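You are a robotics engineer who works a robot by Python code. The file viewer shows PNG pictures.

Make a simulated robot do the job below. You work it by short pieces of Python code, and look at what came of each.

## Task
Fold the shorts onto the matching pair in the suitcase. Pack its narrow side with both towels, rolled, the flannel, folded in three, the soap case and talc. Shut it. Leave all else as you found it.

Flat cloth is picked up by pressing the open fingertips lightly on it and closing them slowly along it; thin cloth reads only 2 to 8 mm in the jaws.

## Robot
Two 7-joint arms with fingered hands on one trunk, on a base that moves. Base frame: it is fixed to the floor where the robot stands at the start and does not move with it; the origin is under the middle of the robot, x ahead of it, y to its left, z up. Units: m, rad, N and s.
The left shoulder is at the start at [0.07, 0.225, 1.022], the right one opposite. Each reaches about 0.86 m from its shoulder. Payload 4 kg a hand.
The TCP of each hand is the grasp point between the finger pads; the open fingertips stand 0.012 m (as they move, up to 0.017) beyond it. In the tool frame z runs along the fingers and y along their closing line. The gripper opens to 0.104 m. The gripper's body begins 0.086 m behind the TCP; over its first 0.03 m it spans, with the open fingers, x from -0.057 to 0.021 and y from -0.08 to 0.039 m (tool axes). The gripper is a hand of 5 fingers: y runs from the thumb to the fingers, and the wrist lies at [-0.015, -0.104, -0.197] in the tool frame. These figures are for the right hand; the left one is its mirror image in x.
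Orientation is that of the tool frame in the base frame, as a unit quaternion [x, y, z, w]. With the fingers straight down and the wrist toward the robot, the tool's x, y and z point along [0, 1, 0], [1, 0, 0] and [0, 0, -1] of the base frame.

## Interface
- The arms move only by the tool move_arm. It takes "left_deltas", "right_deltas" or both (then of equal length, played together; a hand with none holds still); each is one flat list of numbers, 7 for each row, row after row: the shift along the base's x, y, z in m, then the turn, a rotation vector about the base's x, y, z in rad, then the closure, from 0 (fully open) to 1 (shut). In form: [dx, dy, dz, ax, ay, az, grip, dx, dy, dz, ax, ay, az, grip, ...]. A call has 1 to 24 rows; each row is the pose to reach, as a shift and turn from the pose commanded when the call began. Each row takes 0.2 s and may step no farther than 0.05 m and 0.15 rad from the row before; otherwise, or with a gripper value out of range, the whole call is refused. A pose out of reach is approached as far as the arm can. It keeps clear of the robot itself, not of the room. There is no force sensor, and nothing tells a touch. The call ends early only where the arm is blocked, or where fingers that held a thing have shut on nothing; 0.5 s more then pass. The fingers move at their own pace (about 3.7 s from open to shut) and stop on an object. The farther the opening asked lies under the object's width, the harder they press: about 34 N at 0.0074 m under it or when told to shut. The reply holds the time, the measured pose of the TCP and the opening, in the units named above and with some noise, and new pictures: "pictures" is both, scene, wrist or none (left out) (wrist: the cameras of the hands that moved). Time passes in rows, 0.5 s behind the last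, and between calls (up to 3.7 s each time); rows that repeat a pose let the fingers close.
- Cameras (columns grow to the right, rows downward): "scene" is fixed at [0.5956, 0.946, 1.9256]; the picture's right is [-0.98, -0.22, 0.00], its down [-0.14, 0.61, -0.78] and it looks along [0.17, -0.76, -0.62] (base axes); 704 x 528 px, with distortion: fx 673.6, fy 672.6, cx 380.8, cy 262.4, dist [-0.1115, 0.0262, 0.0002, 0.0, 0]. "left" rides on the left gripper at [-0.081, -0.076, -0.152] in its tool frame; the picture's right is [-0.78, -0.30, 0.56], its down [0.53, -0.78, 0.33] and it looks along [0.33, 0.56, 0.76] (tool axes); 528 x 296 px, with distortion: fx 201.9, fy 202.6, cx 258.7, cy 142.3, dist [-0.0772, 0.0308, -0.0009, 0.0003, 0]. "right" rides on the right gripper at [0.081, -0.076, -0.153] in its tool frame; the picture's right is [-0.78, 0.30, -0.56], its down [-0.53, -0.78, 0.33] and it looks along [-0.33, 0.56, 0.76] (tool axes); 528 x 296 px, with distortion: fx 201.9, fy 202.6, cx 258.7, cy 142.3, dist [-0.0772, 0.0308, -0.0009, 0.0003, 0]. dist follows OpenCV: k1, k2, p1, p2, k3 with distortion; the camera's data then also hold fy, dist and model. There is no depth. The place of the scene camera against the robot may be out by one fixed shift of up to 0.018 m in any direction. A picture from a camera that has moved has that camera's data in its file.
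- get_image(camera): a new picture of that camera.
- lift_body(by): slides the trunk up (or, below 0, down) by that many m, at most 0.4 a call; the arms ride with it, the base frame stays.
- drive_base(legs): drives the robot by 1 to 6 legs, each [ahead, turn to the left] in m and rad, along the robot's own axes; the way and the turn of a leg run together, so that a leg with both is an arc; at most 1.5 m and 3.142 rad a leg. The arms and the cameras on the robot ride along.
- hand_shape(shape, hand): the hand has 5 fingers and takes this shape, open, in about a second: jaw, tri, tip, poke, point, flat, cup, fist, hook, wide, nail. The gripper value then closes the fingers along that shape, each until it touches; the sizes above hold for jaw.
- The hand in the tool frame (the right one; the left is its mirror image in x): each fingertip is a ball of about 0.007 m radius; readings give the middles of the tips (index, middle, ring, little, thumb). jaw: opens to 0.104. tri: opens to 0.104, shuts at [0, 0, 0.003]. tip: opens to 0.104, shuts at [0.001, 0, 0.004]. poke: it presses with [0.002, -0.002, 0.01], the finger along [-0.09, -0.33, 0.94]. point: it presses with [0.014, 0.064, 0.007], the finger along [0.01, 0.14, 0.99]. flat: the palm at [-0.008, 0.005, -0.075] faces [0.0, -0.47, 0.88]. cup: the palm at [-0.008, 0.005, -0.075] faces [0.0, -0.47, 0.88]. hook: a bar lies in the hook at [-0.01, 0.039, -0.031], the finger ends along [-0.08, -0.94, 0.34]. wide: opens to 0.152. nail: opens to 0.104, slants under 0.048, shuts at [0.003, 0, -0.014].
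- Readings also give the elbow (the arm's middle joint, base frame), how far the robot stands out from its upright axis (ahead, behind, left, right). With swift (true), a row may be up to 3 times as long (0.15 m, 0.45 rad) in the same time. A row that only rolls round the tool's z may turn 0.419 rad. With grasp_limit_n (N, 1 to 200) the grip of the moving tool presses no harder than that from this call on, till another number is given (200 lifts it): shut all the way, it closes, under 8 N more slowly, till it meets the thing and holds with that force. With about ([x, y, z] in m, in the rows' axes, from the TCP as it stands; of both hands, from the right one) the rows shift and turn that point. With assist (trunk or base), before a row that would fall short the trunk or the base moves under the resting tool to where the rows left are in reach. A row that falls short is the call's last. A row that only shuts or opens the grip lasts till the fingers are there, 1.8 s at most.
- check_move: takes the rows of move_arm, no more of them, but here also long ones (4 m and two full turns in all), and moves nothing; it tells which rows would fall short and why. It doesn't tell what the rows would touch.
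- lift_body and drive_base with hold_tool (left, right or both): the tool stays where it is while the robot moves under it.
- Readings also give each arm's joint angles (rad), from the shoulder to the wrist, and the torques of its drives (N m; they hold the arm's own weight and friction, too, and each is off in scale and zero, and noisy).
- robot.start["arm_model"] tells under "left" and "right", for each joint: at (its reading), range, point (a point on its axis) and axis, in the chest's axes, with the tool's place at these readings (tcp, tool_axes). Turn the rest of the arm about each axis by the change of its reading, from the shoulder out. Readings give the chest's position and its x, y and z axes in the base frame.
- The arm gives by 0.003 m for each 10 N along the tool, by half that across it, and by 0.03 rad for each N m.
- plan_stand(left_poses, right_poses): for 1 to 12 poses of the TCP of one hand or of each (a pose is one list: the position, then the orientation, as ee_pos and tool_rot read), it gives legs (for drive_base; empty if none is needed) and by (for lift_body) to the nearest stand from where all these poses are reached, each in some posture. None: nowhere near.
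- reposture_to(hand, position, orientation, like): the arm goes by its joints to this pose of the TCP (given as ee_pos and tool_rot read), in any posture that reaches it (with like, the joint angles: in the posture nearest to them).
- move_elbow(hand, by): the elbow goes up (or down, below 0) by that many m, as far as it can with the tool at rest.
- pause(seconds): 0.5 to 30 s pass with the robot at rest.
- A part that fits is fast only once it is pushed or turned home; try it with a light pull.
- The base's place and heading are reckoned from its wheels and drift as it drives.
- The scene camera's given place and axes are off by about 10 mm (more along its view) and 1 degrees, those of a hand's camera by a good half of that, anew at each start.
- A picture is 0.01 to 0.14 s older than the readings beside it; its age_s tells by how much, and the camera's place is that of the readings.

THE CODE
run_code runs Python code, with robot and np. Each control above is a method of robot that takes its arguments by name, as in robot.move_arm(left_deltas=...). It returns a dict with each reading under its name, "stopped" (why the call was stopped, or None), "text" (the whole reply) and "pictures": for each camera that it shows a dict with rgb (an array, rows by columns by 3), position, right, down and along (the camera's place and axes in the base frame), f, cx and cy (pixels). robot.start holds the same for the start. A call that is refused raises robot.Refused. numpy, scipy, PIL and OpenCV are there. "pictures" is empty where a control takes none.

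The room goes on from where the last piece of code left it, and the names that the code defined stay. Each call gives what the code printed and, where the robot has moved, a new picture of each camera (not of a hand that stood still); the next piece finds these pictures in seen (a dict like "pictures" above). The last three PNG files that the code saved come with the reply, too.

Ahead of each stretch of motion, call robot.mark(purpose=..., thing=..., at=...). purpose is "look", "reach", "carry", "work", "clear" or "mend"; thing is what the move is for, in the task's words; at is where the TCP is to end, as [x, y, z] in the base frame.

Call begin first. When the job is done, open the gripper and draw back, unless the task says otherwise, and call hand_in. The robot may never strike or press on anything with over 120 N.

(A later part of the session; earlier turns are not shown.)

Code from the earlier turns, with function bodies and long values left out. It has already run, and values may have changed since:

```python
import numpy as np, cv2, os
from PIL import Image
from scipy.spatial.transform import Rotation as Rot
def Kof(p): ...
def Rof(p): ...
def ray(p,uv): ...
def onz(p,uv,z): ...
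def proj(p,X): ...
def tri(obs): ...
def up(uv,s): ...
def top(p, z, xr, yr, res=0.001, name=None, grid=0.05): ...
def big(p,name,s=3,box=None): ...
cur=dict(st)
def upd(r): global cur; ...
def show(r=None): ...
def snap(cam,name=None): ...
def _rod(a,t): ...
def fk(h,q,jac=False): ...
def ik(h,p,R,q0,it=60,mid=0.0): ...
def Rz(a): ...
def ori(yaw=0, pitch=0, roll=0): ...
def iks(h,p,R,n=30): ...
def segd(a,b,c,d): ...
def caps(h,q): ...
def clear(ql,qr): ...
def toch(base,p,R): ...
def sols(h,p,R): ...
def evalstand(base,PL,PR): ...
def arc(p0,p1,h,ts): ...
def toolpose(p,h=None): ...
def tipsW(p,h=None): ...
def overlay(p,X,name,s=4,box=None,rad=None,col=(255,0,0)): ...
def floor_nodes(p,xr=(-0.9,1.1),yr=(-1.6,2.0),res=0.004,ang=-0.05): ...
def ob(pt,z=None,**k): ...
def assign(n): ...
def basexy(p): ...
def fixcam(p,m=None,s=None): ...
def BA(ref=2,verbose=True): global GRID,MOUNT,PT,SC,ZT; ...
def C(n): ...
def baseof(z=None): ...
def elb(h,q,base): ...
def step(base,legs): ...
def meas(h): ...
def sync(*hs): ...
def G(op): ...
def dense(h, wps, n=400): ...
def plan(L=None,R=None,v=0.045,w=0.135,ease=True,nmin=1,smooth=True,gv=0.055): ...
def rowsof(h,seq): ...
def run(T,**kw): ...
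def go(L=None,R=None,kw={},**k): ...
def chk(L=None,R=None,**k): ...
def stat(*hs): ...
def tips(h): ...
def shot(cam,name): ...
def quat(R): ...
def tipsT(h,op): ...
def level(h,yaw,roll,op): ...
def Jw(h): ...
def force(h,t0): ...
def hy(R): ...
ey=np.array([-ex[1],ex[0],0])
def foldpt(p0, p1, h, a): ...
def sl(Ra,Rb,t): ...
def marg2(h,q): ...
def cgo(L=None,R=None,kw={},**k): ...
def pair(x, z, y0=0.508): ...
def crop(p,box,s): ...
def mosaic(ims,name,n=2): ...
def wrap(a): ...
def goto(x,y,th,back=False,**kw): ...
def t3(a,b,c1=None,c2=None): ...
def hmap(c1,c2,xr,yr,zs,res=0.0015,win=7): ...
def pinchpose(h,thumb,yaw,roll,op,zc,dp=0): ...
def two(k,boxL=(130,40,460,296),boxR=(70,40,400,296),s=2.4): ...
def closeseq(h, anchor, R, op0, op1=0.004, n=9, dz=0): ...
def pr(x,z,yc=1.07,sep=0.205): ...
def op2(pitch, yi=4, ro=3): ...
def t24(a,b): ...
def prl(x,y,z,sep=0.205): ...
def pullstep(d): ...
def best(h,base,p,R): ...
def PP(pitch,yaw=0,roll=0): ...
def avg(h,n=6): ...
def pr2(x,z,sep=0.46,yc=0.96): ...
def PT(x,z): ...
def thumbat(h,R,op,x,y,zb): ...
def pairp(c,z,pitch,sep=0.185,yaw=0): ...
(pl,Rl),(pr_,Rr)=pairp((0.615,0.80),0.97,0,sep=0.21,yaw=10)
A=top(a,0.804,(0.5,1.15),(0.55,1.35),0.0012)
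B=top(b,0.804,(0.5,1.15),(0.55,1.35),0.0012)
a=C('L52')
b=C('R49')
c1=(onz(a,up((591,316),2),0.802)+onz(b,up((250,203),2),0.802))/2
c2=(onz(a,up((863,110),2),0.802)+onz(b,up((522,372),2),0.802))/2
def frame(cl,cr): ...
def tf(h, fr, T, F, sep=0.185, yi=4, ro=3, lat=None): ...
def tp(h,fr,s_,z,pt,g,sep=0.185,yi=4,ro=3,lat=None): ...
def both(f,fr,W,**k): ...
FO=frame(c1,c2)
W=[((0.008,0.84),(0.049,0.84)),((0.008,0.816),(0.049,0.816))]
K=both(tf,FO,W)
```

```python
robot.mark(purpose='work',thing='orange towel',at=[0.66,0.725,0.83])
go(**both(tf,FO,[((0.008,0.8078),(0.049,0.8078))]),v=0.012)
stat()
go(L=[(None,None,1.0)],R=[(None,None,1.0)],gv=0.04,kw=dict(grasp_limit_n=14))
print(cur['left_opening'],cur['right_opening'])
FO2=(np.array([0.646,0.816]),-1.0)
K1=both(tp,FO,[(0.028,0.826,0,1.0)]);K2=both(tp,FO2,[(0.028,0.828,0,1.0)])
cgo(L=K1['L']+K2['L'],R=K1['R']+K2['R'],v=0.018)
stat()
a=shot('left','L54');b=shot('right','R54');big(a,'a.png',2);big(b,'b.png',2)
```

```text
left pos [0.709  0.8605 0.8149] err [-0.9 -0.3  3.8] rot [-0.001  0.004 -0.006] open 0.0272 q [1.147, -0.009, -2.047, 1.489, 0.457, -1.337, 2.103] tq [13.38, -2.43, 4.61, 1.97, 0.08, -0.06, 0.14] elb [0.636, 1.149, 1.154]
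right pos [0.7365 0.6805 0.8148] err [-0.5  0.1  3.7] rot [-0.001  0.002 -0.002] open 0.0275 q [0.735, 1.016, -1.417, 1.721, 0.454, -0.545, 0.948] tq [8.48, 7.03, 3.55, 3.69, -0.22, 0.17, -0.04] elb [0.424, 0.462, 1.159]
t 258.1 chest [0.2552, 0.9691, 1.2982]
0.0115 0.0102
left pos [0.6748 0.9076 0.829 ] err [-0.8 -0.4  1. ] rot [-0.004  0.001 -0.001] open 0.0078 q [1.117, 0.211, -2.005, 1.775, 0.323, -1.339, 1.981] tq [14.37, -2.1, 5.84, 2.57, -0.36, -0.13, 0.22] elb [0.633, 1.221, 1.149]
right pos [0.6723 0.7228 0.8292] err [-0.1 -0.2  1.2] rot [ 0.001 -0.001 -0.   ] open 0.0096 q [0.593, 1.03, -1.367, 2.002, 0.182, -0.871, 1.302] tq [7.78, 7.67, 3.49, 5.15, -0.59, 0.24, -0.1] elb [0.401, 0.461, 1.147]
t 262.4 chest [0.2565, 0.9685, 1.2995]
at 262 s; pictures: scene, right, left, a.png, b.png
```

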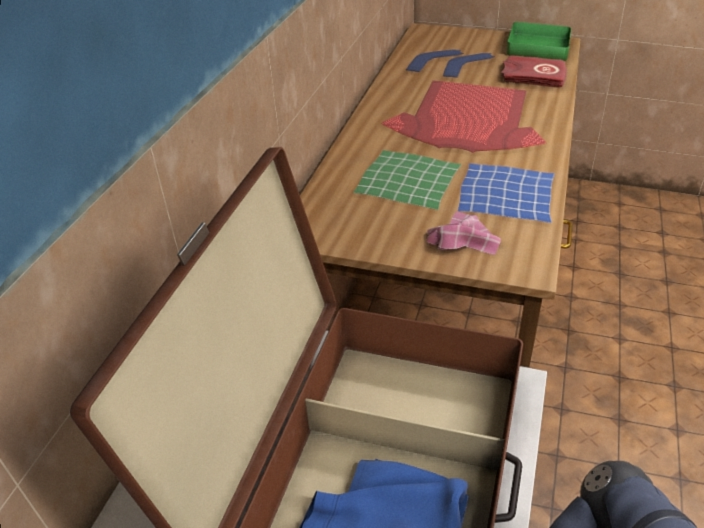

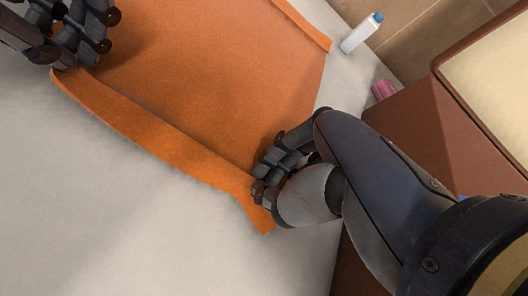

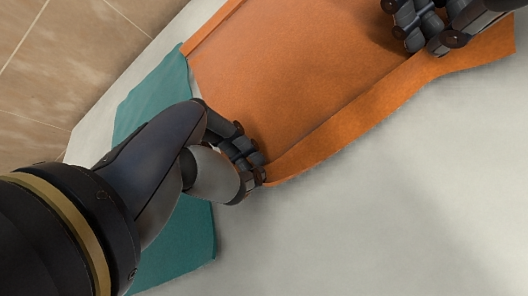

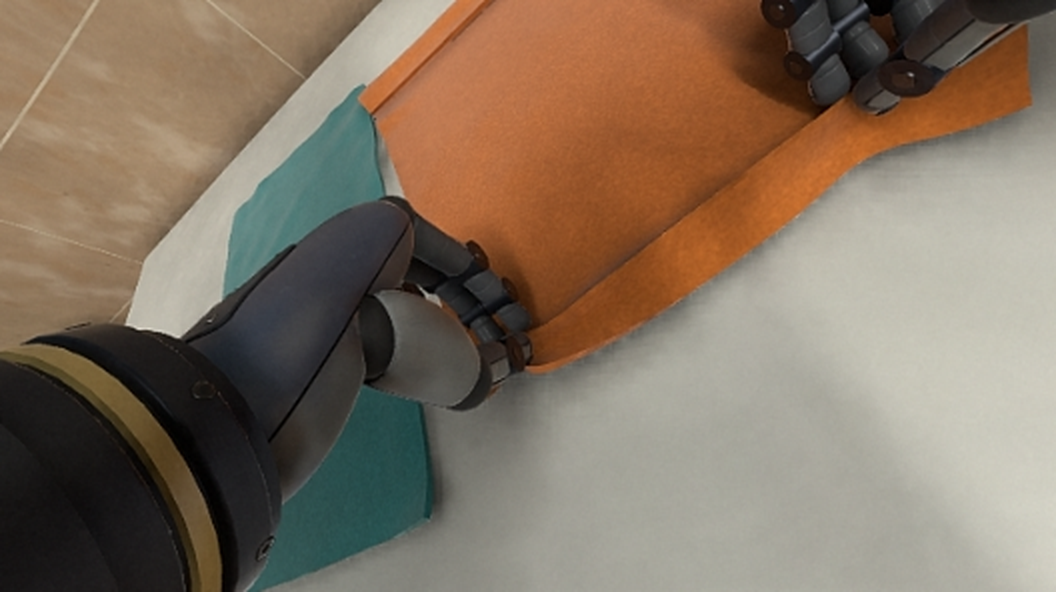

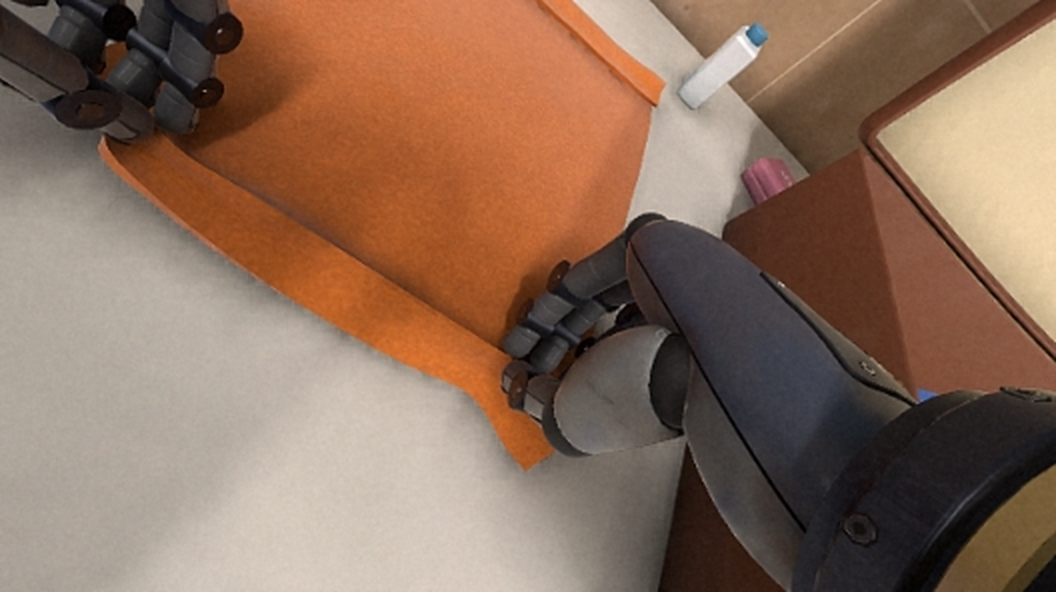

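```python
K=both(tp,FO2,[(0.036,0.842,-18,1.0),(0.054,0.842,-36,1.0),(0.064,0.828,-46,1.0)])
robot.mark(purpose='work',thing='orange towel',at=[float(v) for v in K['R'][-1][0]])
cgo(**K,v=0.015,w=0.11)
stat()
a=shot('left','L55');b=shot('right','R55');big(a,'a.png',2);big(b,'b.png',2)
```

```text
left pos [0.7111 0.9071 0.8289] err [-0.5 -0.3  0.9] rot [-0.007  0.005  0.   ] open 0.0066 q [1.131, 0.119, -1.712, 1.077, 1.457, -1.208, 1.005] tq [19.02, -2.08, 6.02, 2.03, 0.32, 0.13, 0.23] elb [0.639, 1.189, 1.155]
right pos [0.7084 0.7229 0.8295] err [0.  0.5 1.5] rot [ 0.004 -0.001 -0.006] open 0.007 q [0.955, 0.654, -1.379, 1.292, 1.318, -1.34, 0.553] tq [13.41, 4.27, 3.84, 3.72, 0.01, -0.15, 0.02] elb [0.525, 0.54, 1.143]
t 264.8 chest [0.2564, 0.9688, 1.298]
at 265 s; pictures: scene, right, left, a.png, b.png
```

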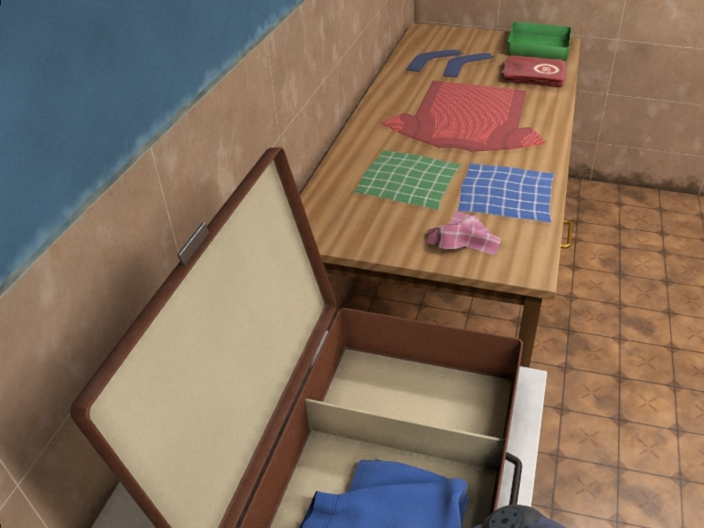

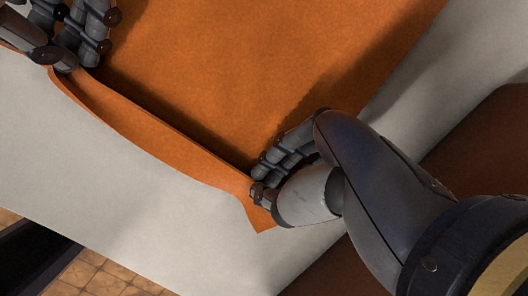

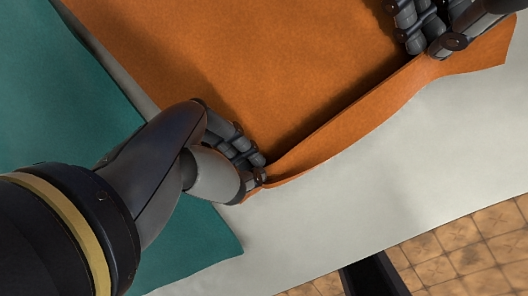

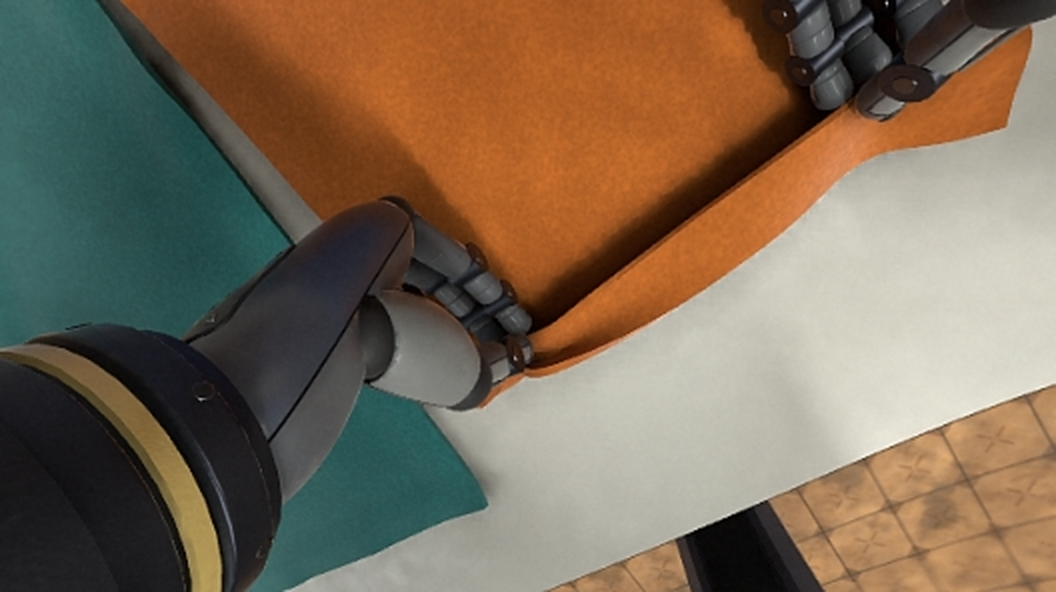

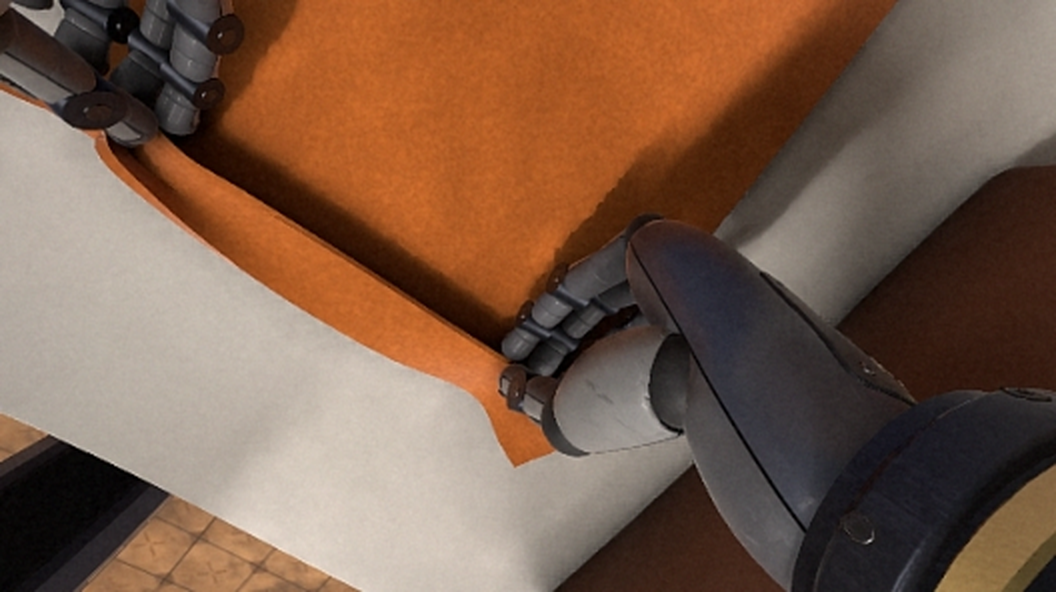

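```python
a=C('L55');b=C('R55');a0=C('L54');b0=C('R54')
print(tri([(a,up((1007,127),2)),(b,up((515,466),2))]))
print(tri([(a0,up((1031,104),2)),(b0,up((527,470),2))]))
print('free edge mid',[onz(a,up((740,262),2),z).round(3) for z in(0.81,0.82,0.83)])
print('apex mid',[onz(a,up((690,222),2),z).round(3) for z in(0.82,0.83,0.84)])
print(a['position'],b['position'])
for nm,ua,ub in[('Rtip idx',(830,92),(516,345)),('Rdip',(803,70),(527,305)),('Rpip',(780,15),(558,272))]:
    X,e=tri([(a,up(ua,2)),(b,up(ub,2))]);p,R=meas('right');print(nm,X,e,R.T@(X-p))
mosaic([crop(a,(370,0,528,110),5),crop(b,(0,0,158,130),5)],'m.png')
```

```text
(array([0.6614, 0.6923, 0.8275]), array([0.0008, 0.0008]))
(array([0.6402, 0.6902, 0.8047]), array([0.0011, 0.0011]))
free edge mid [array([0.67 , 0.796, 0.81 ]), array([0.675, 0.798, 0.82 ]), array([0.679, 0.8  , 0.83 ])]
apex mid [array([0.705, 0.806, 0.82 ]), array([0.708, 0.808, 0.83 ]), array([0.711, 0.809, 0.84 ])]
[0.7622 0.836  1.0091] [0.7678 0.788  0.9973]
Rtip idx [0.7107 0.726  0.811 ] [0.001 0.001] [0.0014 0.0151 0.0113]
Rdip [0.7301 0.7363 0.8207] [0.0017 0.0017] [ 0.0128  0.0221 -0.0086]
Rpip [0.7526 0.7361 0.8268] [0.0005 0.0005] [ 0.0134  0.0334 -0.029 ]
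at 265 s; pictures: m.png
```

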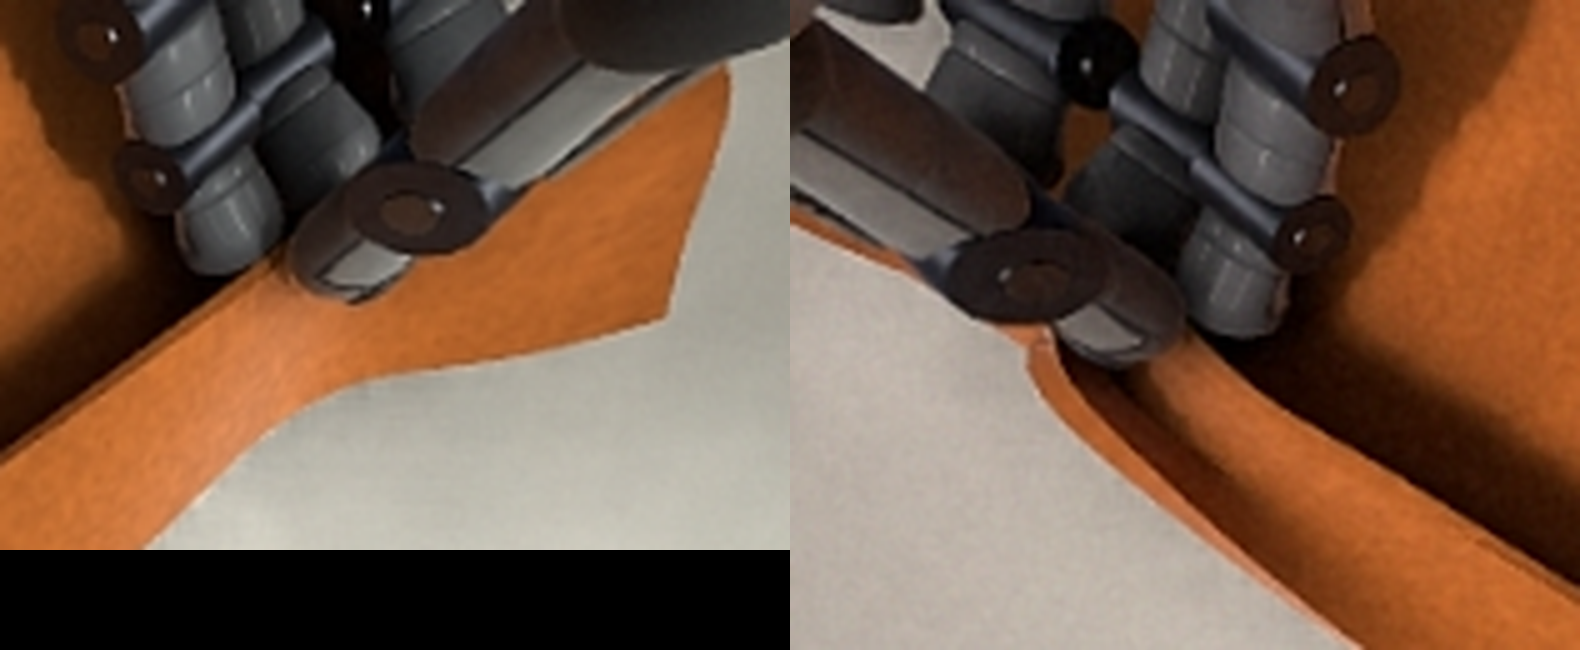

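```python
K=both(tf,FO2,[((0.054,0.839),(0.082,0.818)),((0.045,0.85),(0.087,0.832)),((0.0,0.85),(0.045,0.865))])
robot.mark(purpose='reach',thing='orange towel',at=[float(v) for v in K['R'][-1][0]])
cgo(**K,v=0.02,gv=0.07)
stat()
a=shot('left','L56');b=shot('right','R56');big(a,'a.png',2);big(b,'b.png',2)
```

```text
left pos [0.6681 0.9067 0.8616] err [-0.8  0.1  1. ] rot [-0.002  0.005 -0.006] open 0.0346 q [1.031, 0.175, -2.068, 1.871, -0.07, -1.655, 2.054] tq [13.72, -2.49, 6.21, 3.05, -0.61, -0.21, 0.14] elb [0.619, 1.211, 1.122]
right pos [0.6655 0.7246 0.8613] err [-0.2 -0.1  0.7] rot [ 0.005 -0.001 -0.   ] open 0.0325 q [0.38, 1.093, -1.328, 2.121, -0.483, -0.899, 1.672] tq [6.66, 8.34, 3.09, 6.29, -0.92, -0.23, -0.05] elb [0.36, 0.452, 1.144]
t 267.7 chest [0.2569, 0.9688, 1.2991]
at 268 s; pictures: scene, right, left, a.png, b.png
```

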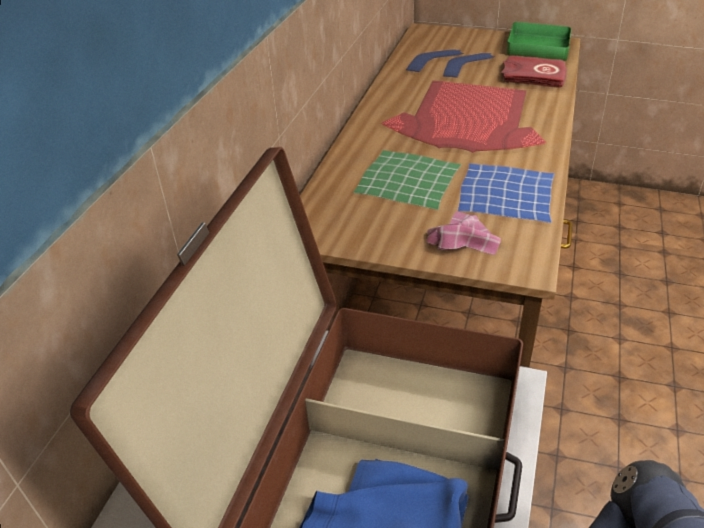

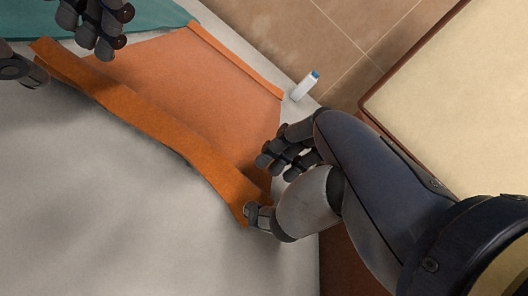

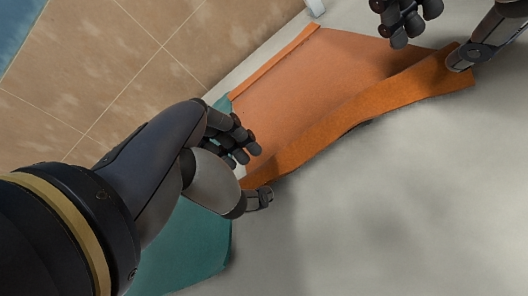

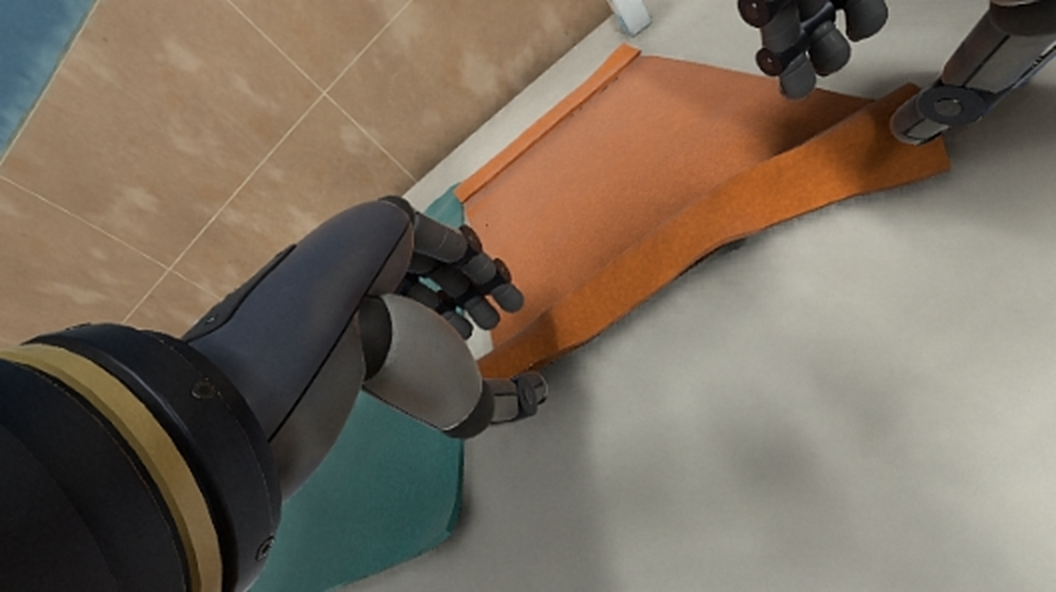

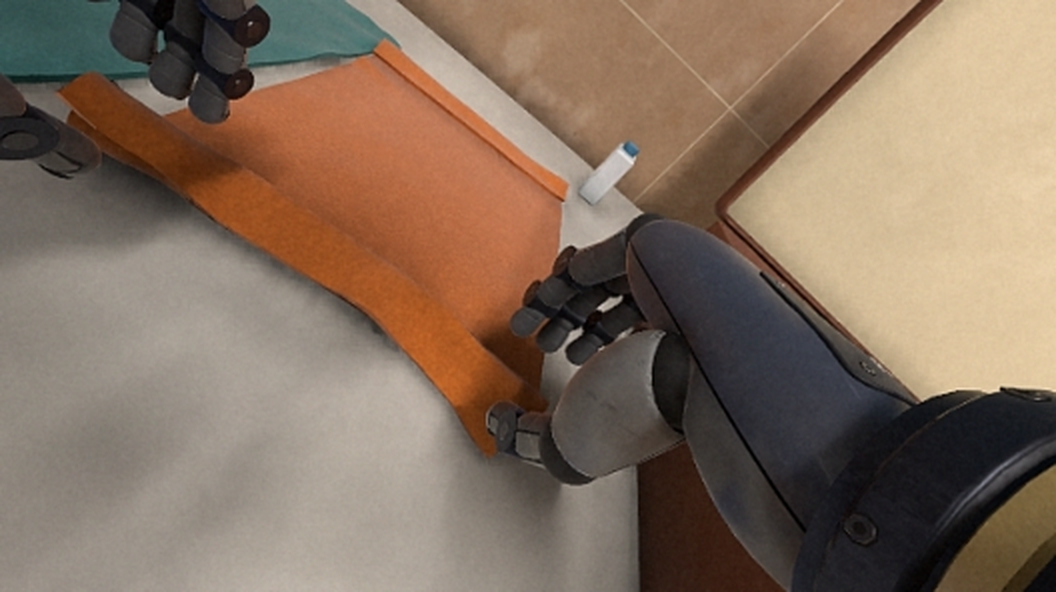

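```python
a=C('L56');b=C('R56')
print('R corner',tri([(a,up((948,170),2)),(b,up((490,457),2))]))
print('mid kink',tri([(a,up((745,238),2)),(b,up((378,322),2))]))
Z,q=hmap(a,b,(0.62,0.76),(0.66,0.98),np.arange(0.798,0.845,0.0015),res=0.001,win=4)
import matplotlib
```

```text
R corner (array([0.6623, 0.6954, 0.7937]), array([0.0012, 0.0012]))
mid kink (array([0.6688, 0.7886, 0.8303]), array([0.0016, 0.0016]))
Traceback (most recent call last):
  File "code97", line 6, in <module>
    import matplotlib
ModuleNotFoundError: No module named 'matplotlib'
at 268 s; pictures: none, as the robot has not moved
```

```python
def zimg(Z,q,z0,z1,s=3,qm=0.3):
    im=cv2.applyColorMap((np.clip((Z-z0)/(z1-z0),0,1)*255).astype(np.uint8),cv2.COLORMAP_JET)[:,:,::-1].copy();im[q<qm]=0
    return cv2.resize(im,None,fx=s,fy=s,interpolation=cv2.INTER_NEAREST)
A=top(a,0.815,(0.62,0.76),(0.66,0.98),0.001/3,None,0.02);B=top(b,0.815,(0.62,0.76),(0.66,0.98),0.001/3,None,0.02)
zi=zimg(Z,q,0.798,0.845);zi=cv2.resize(zi,(A.shape[1],A.shape[0]))
Image.fromarray(np.vstack([A,B,zi])).save('m.png')
big(b,'b.png',6,(10,20,280,240));big(a,'a.png',6,(230,30,490,210))
```

```text
at 268 s; pictures: m.png, b.png, a.png
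```

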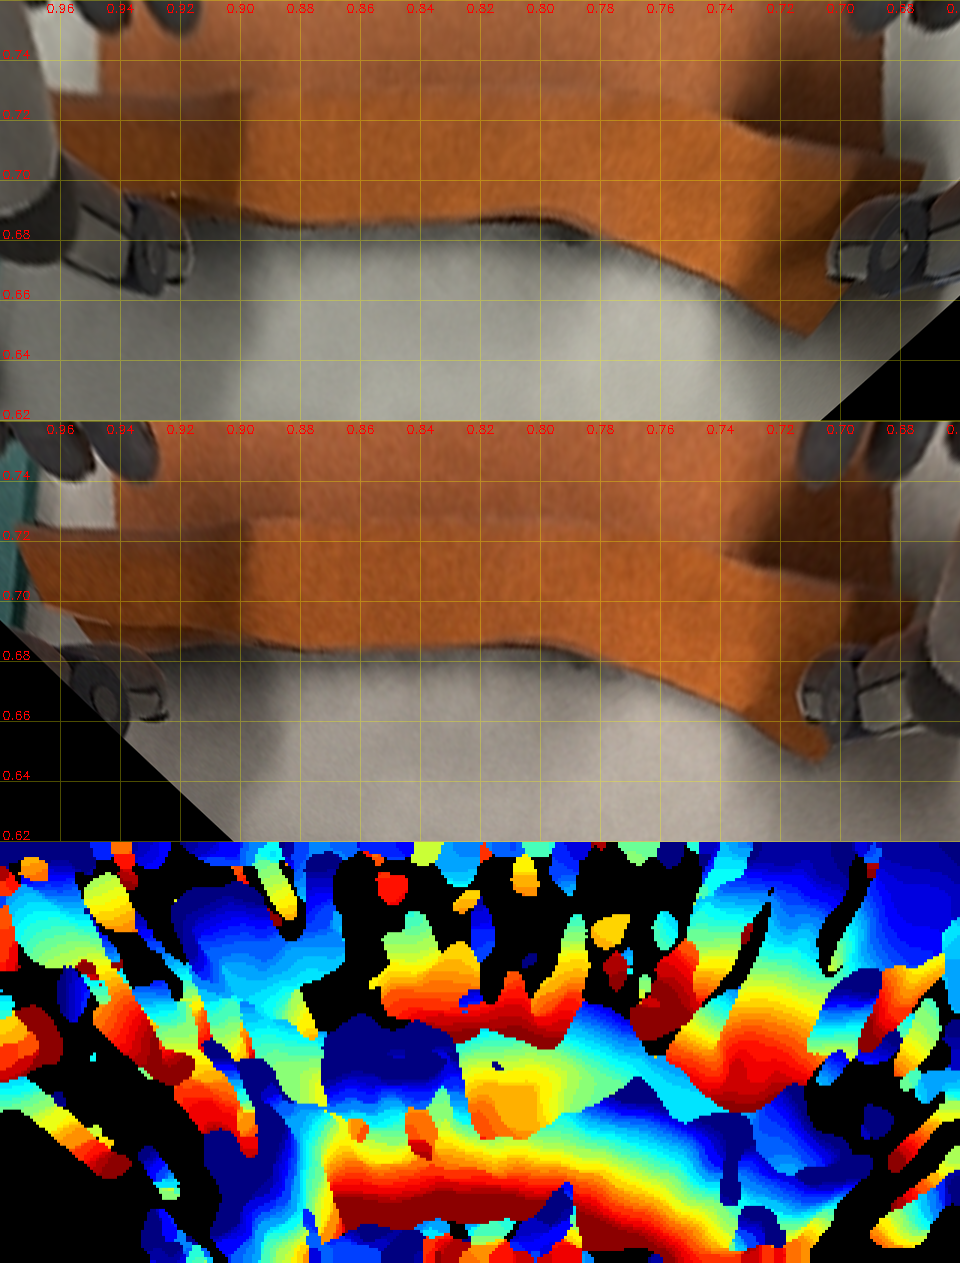

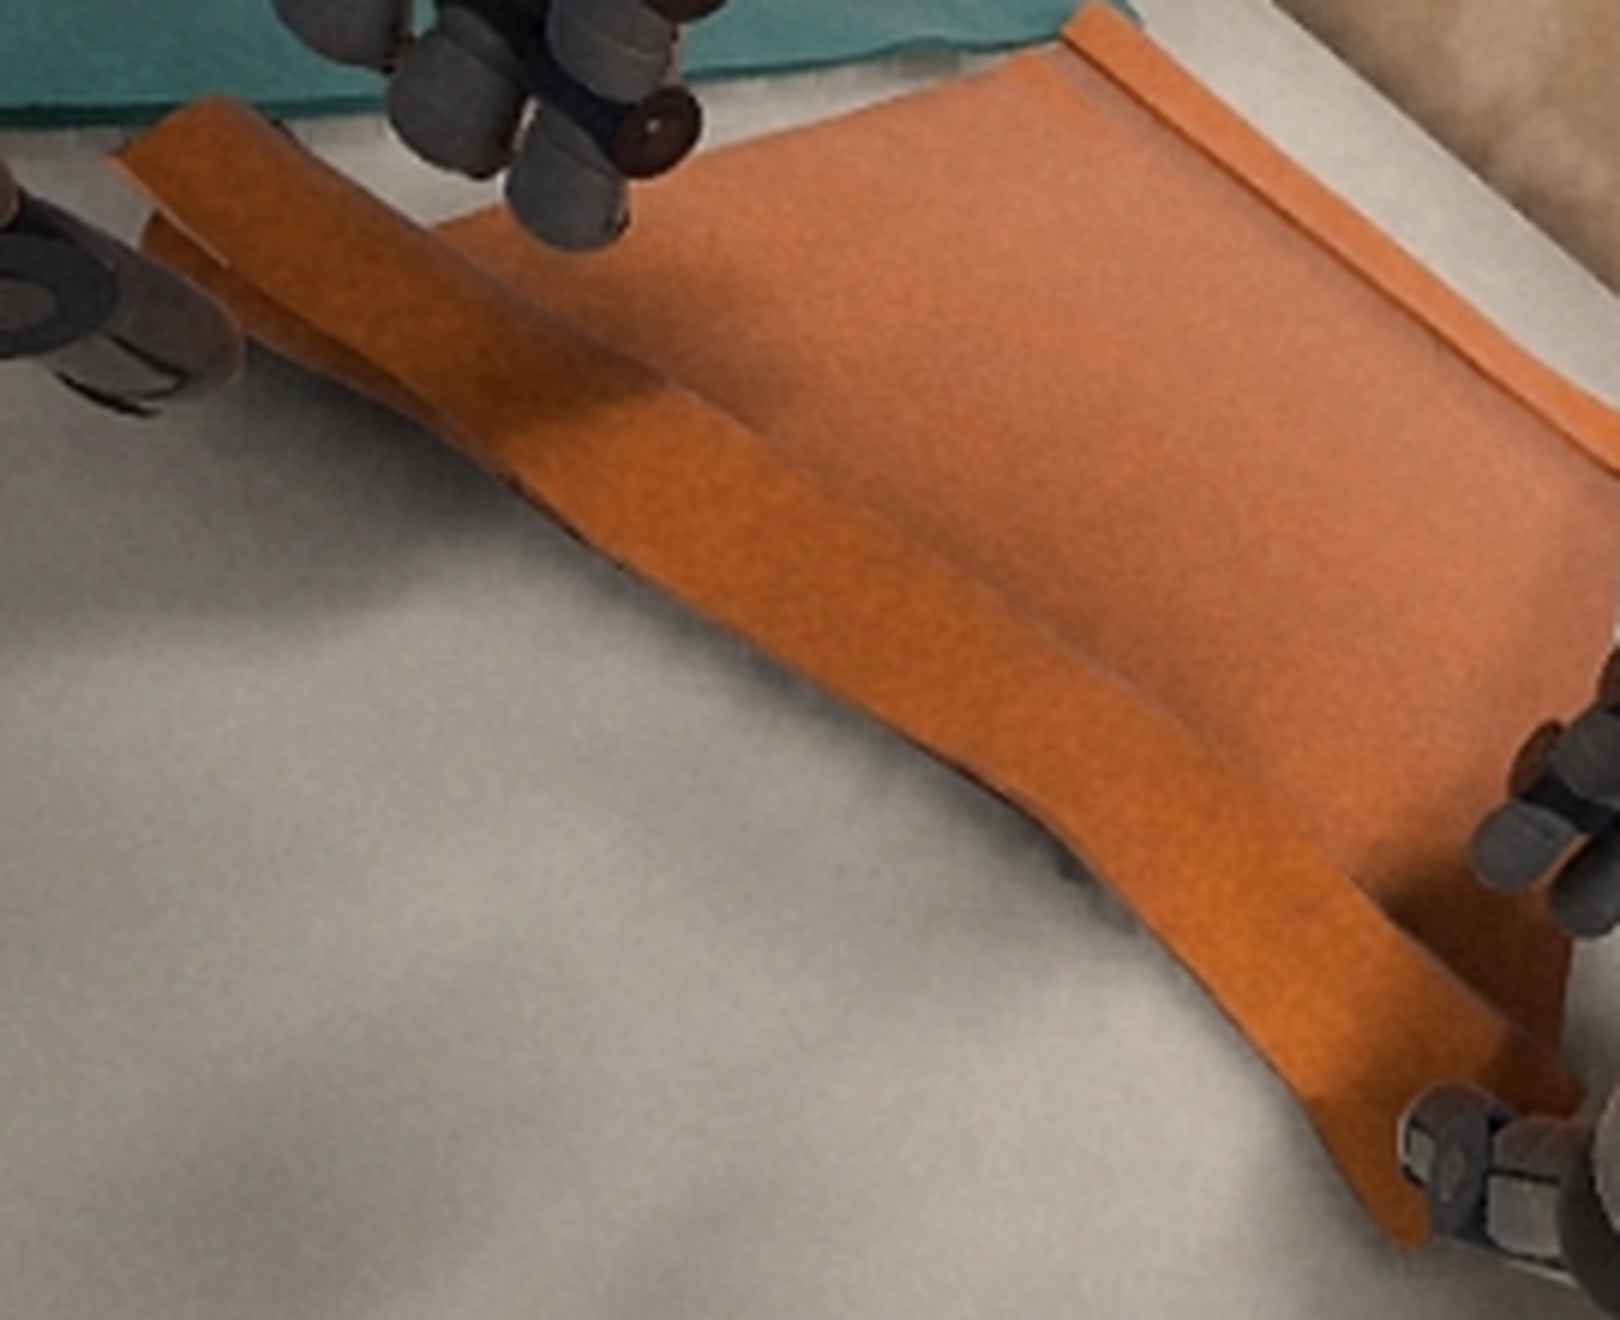

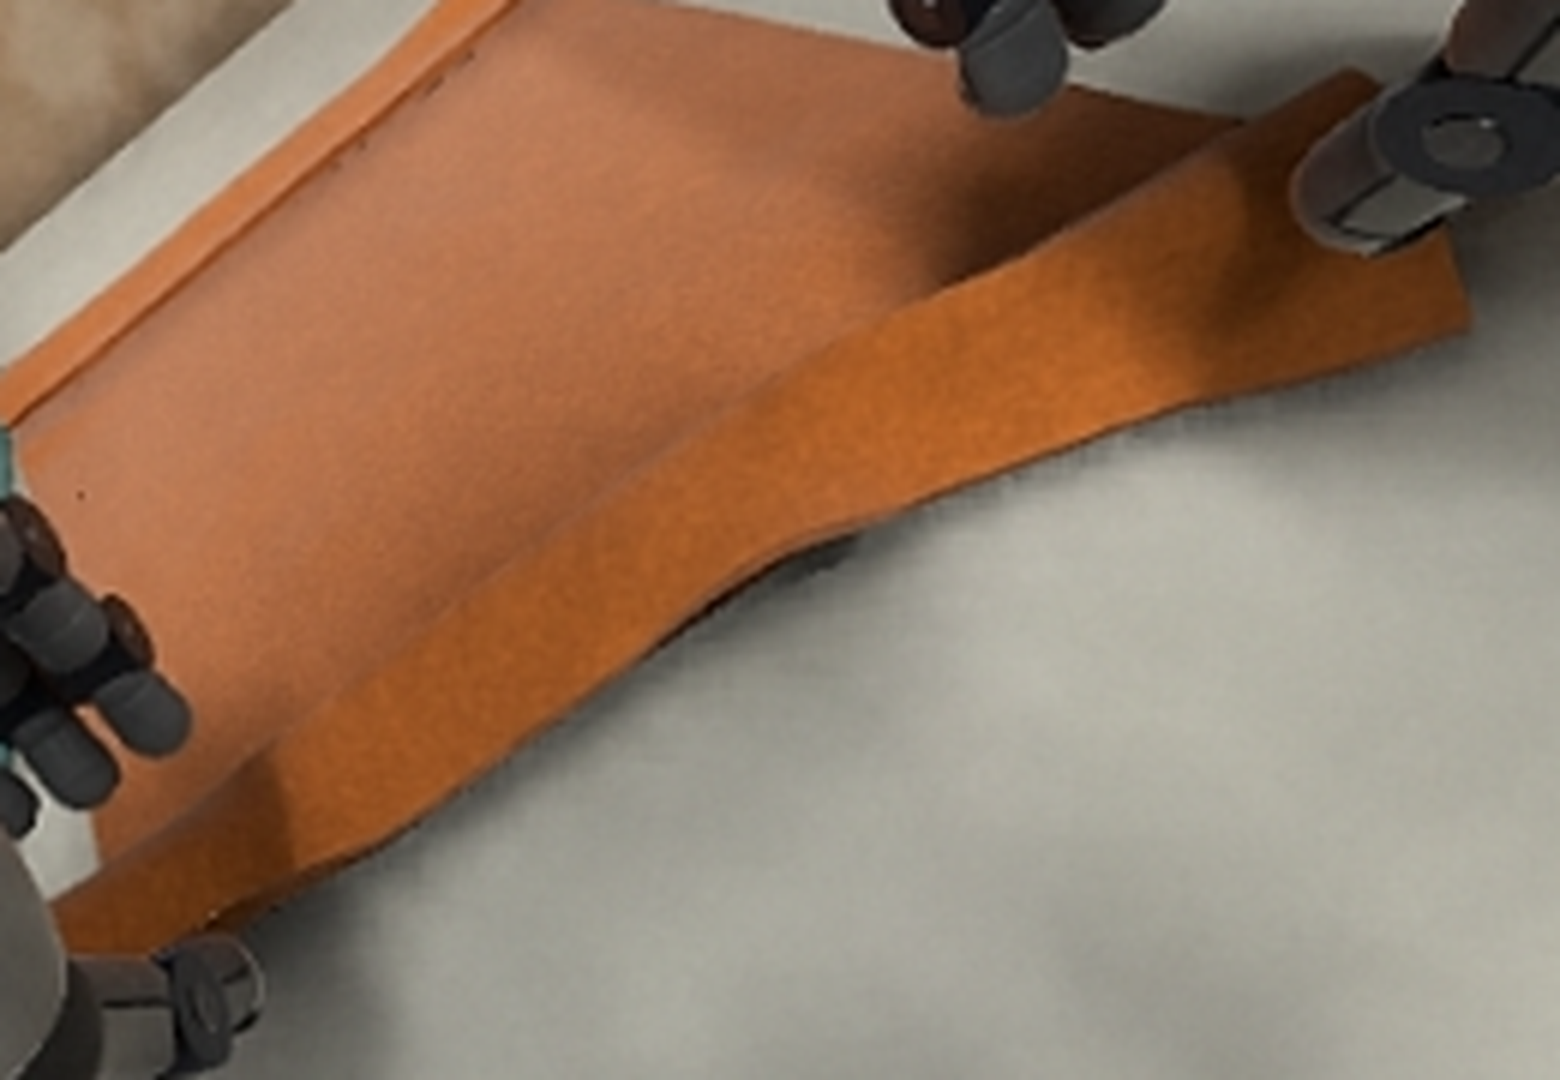

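```python
def th(s_,z,pt=22,d=0.047): return ((s_,z),(s_+d*np.cos(np.radians(pt)),z+d*np.sin(np.radians(pt))))
K=both(tf,FO2,[th(0.004,0.826,26),th(0.03,0.826,24),th(0.05,0.828,20),th(0.063,0.824,15),th(0.066,0.8165,12)])
robot.mark(purpose='work',thing='orange towel',at=[float(v) for v in K['R'][-1][0]])
cgo(**K,v=0.012)
stat()
a,b=two(57)
K=both(tf,FO2,[th(0.064,0.835,12),th(0.035,0.845,8,0.06),th(0.02,0.84,5,0.07)])
cgo(**K,v=0.025,gv=0.07)
a=shot('left','L58');b=shot('right','R58');big(a,'a.png',2);big(b,'b.png',2)
```

```text
left pos [0.7352 0.9055 0.8261] err [-0.5  0.1  1.5] rot [-0.003  0.001 -0.002] open 0.0347 q [0.99, 0.225, -1.908, 1.641, 0.012, -1.346, 1.906] tq [14.95, -1.87, 5.75, 3.3, -0.72, -0.22, 0.19] elb [0.612, 1.227, 1.114]
right pos [0.732  0.7238 0.8262] err [-0.6  0.3  1.6] rot [ 0.004 -0.002 -0.001] open 0.0326 q [0.562, 0.951, -1.349, 1.868, -0.169, -0.773, 1.496] tq [7.77, 8.47, 3.45, 5.36, -0.82, -0.28, 0.0] elb [0.409, 0.475, 1.125]
t 270.2 chest [0.2562, 0.9689, 1.2983]
at 272 s; pictures: scene, right, left, m.png, a.png, b.png
```

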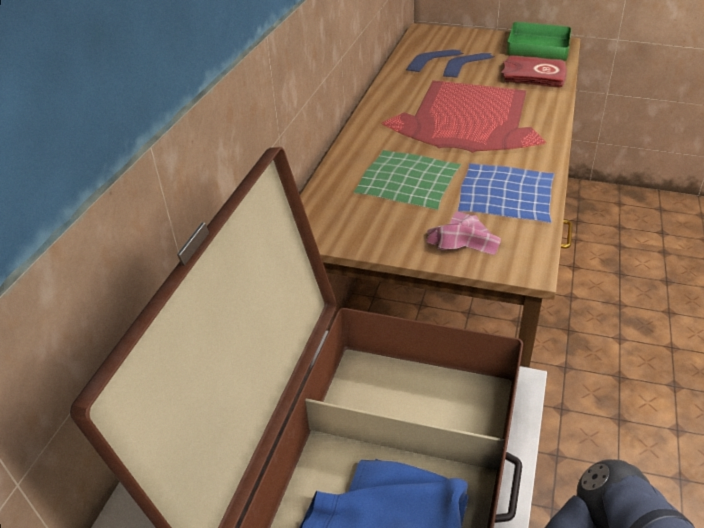

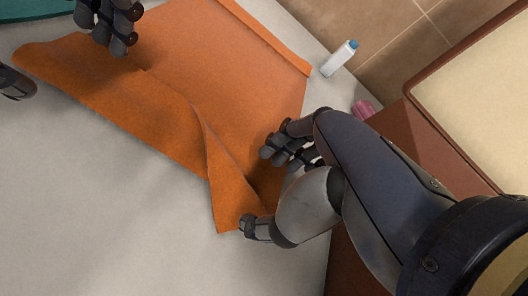

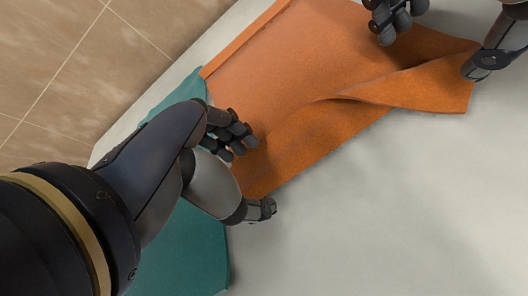

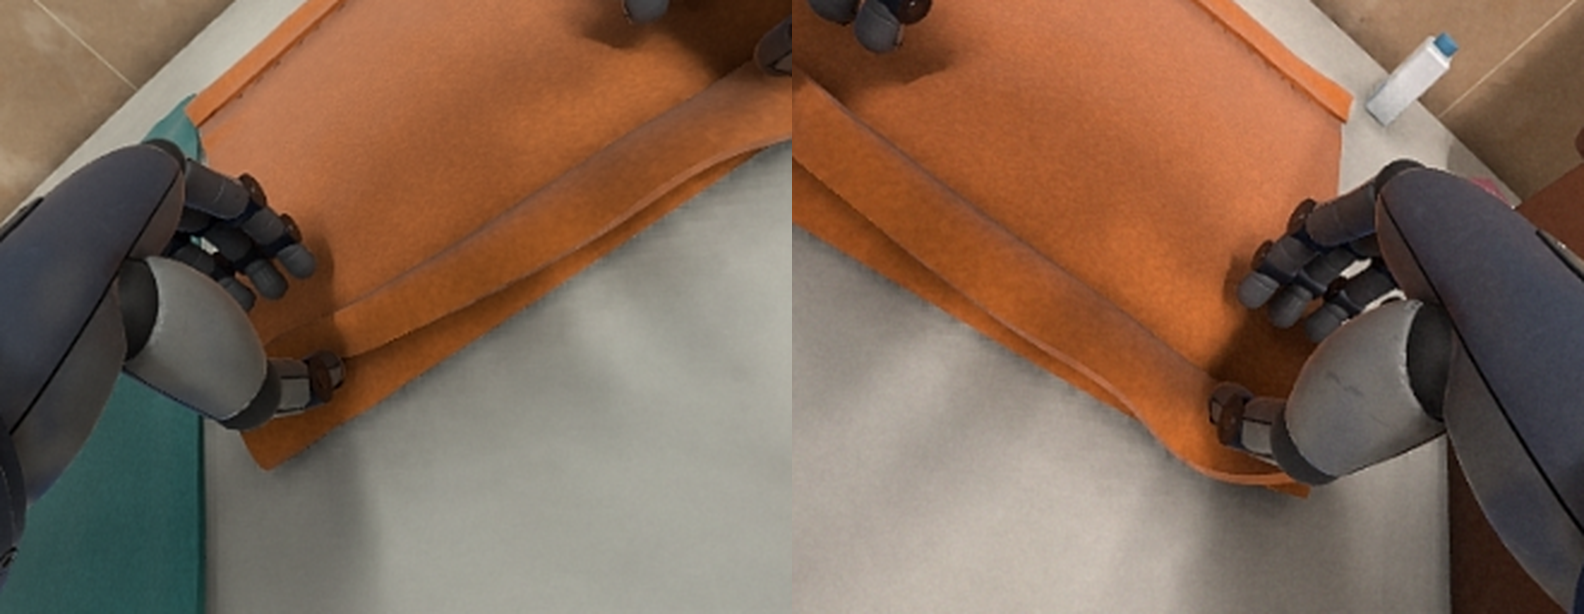

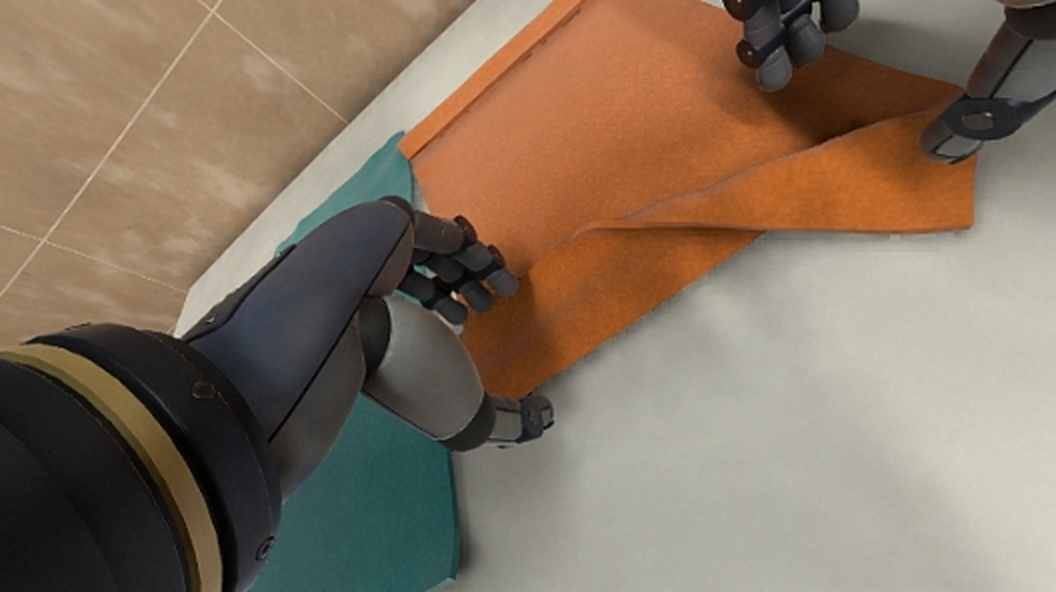

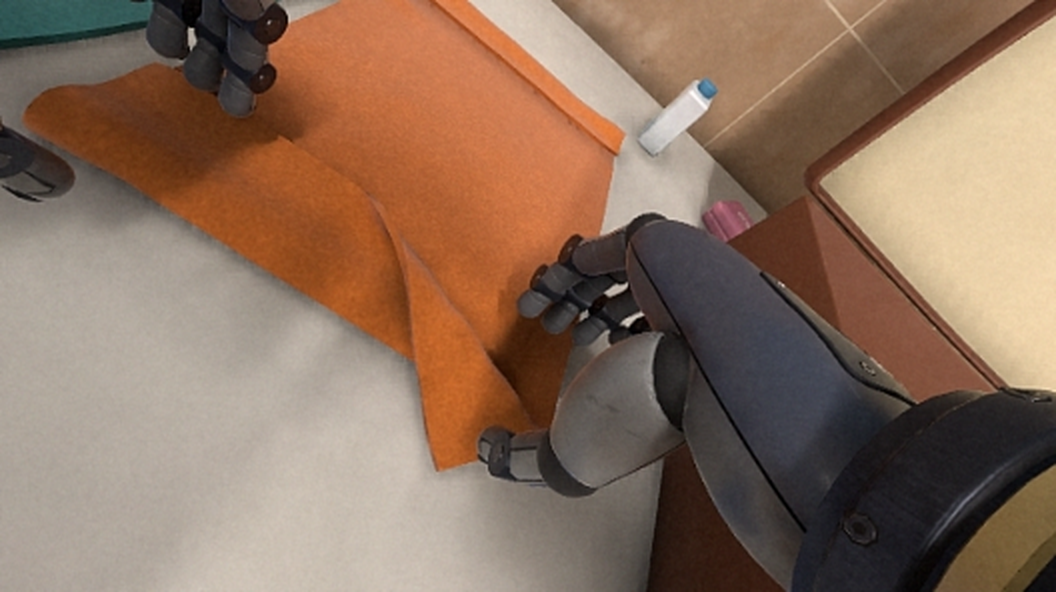

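```python
a=C('L58');b=C('R58')
A=top(a,0.81,(0.62,0.82),(0.65,0.99),0.0004,None,0.02);B=top(b,0.81,(0.62,0.82),(0.65,0.99),0.0004,None,0.02)
Image.fromarray(np.vstack([A,B])).save('m.png')
print('corner',tri([(a,up((972,230),2)),(b,up((437,471),2))]))
# free edge by plane sweep: match the two edge curves
eL=[(972,230),(900,232),(830,231),(770,229),(720,226),(680,226),(640,226),(600,226),(580,233),(550,252)]
eR=np.array([(437,471),(425,425),(415,365),(410,320),(405,270),(395,238),(380,208),(360,186),(320,160),(280,136)])/2-0.25
from scipy.interpolate import interp1d
t=np.linspace(0,len(eR)-1,400);ER=interp1d(np.arange(len(eR)),eR,axis=0)(t)
for uv in eL:
    zs=np.arange(0.795,0.86,0.0005);X=np.array([onz(a,up(uv,2),z) for z in zs]);P=proj(b,X)
    d=np.min(np.linalg.norm(P[:,None]-ER[None],axis=2),1);i=d.argmin();print(uv,X[i].round(4),d[i].round(2),(d<d[i]+0.5).sum()*0.0005)
big(b,'b.png',6,(130,70,300,250))
```

```text
corner (array([0.6463, 0.7331, 0.8172]), array([0.0031, 0.0031]))
(972, 230) [0.6449 0.7295 0.811 ] 7.59 0.0225
(900, 232) [0.664  0.7356 0.795 ] 1.06 0.003
(830, 231) [0.6823 0.7527 0.795 ] 2.65 0.003
(770, 229) [0.7013 0.7698 0.795 ] 4.89 0.003
(720, 226) [0.7203 0.7857 0.795 ] 6.92 0.003
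(680, 226) [0.7362 0.8011 0.795 ] 9.81 0.0035
(640, 226) [0.7541 0.8183 0.795 ] 8.28 0.004
(600, 226) [0.7743 0.8377 0.795 ] 1.73 0.006500000000000001
(580, 233) [0.7552 0.8492 0.822 ] 0.04 0.027
(550, 252) [0.7224 0.8631 0.8595] 1.54 0.012
at 272 s; pictures: m.png, b.png
```

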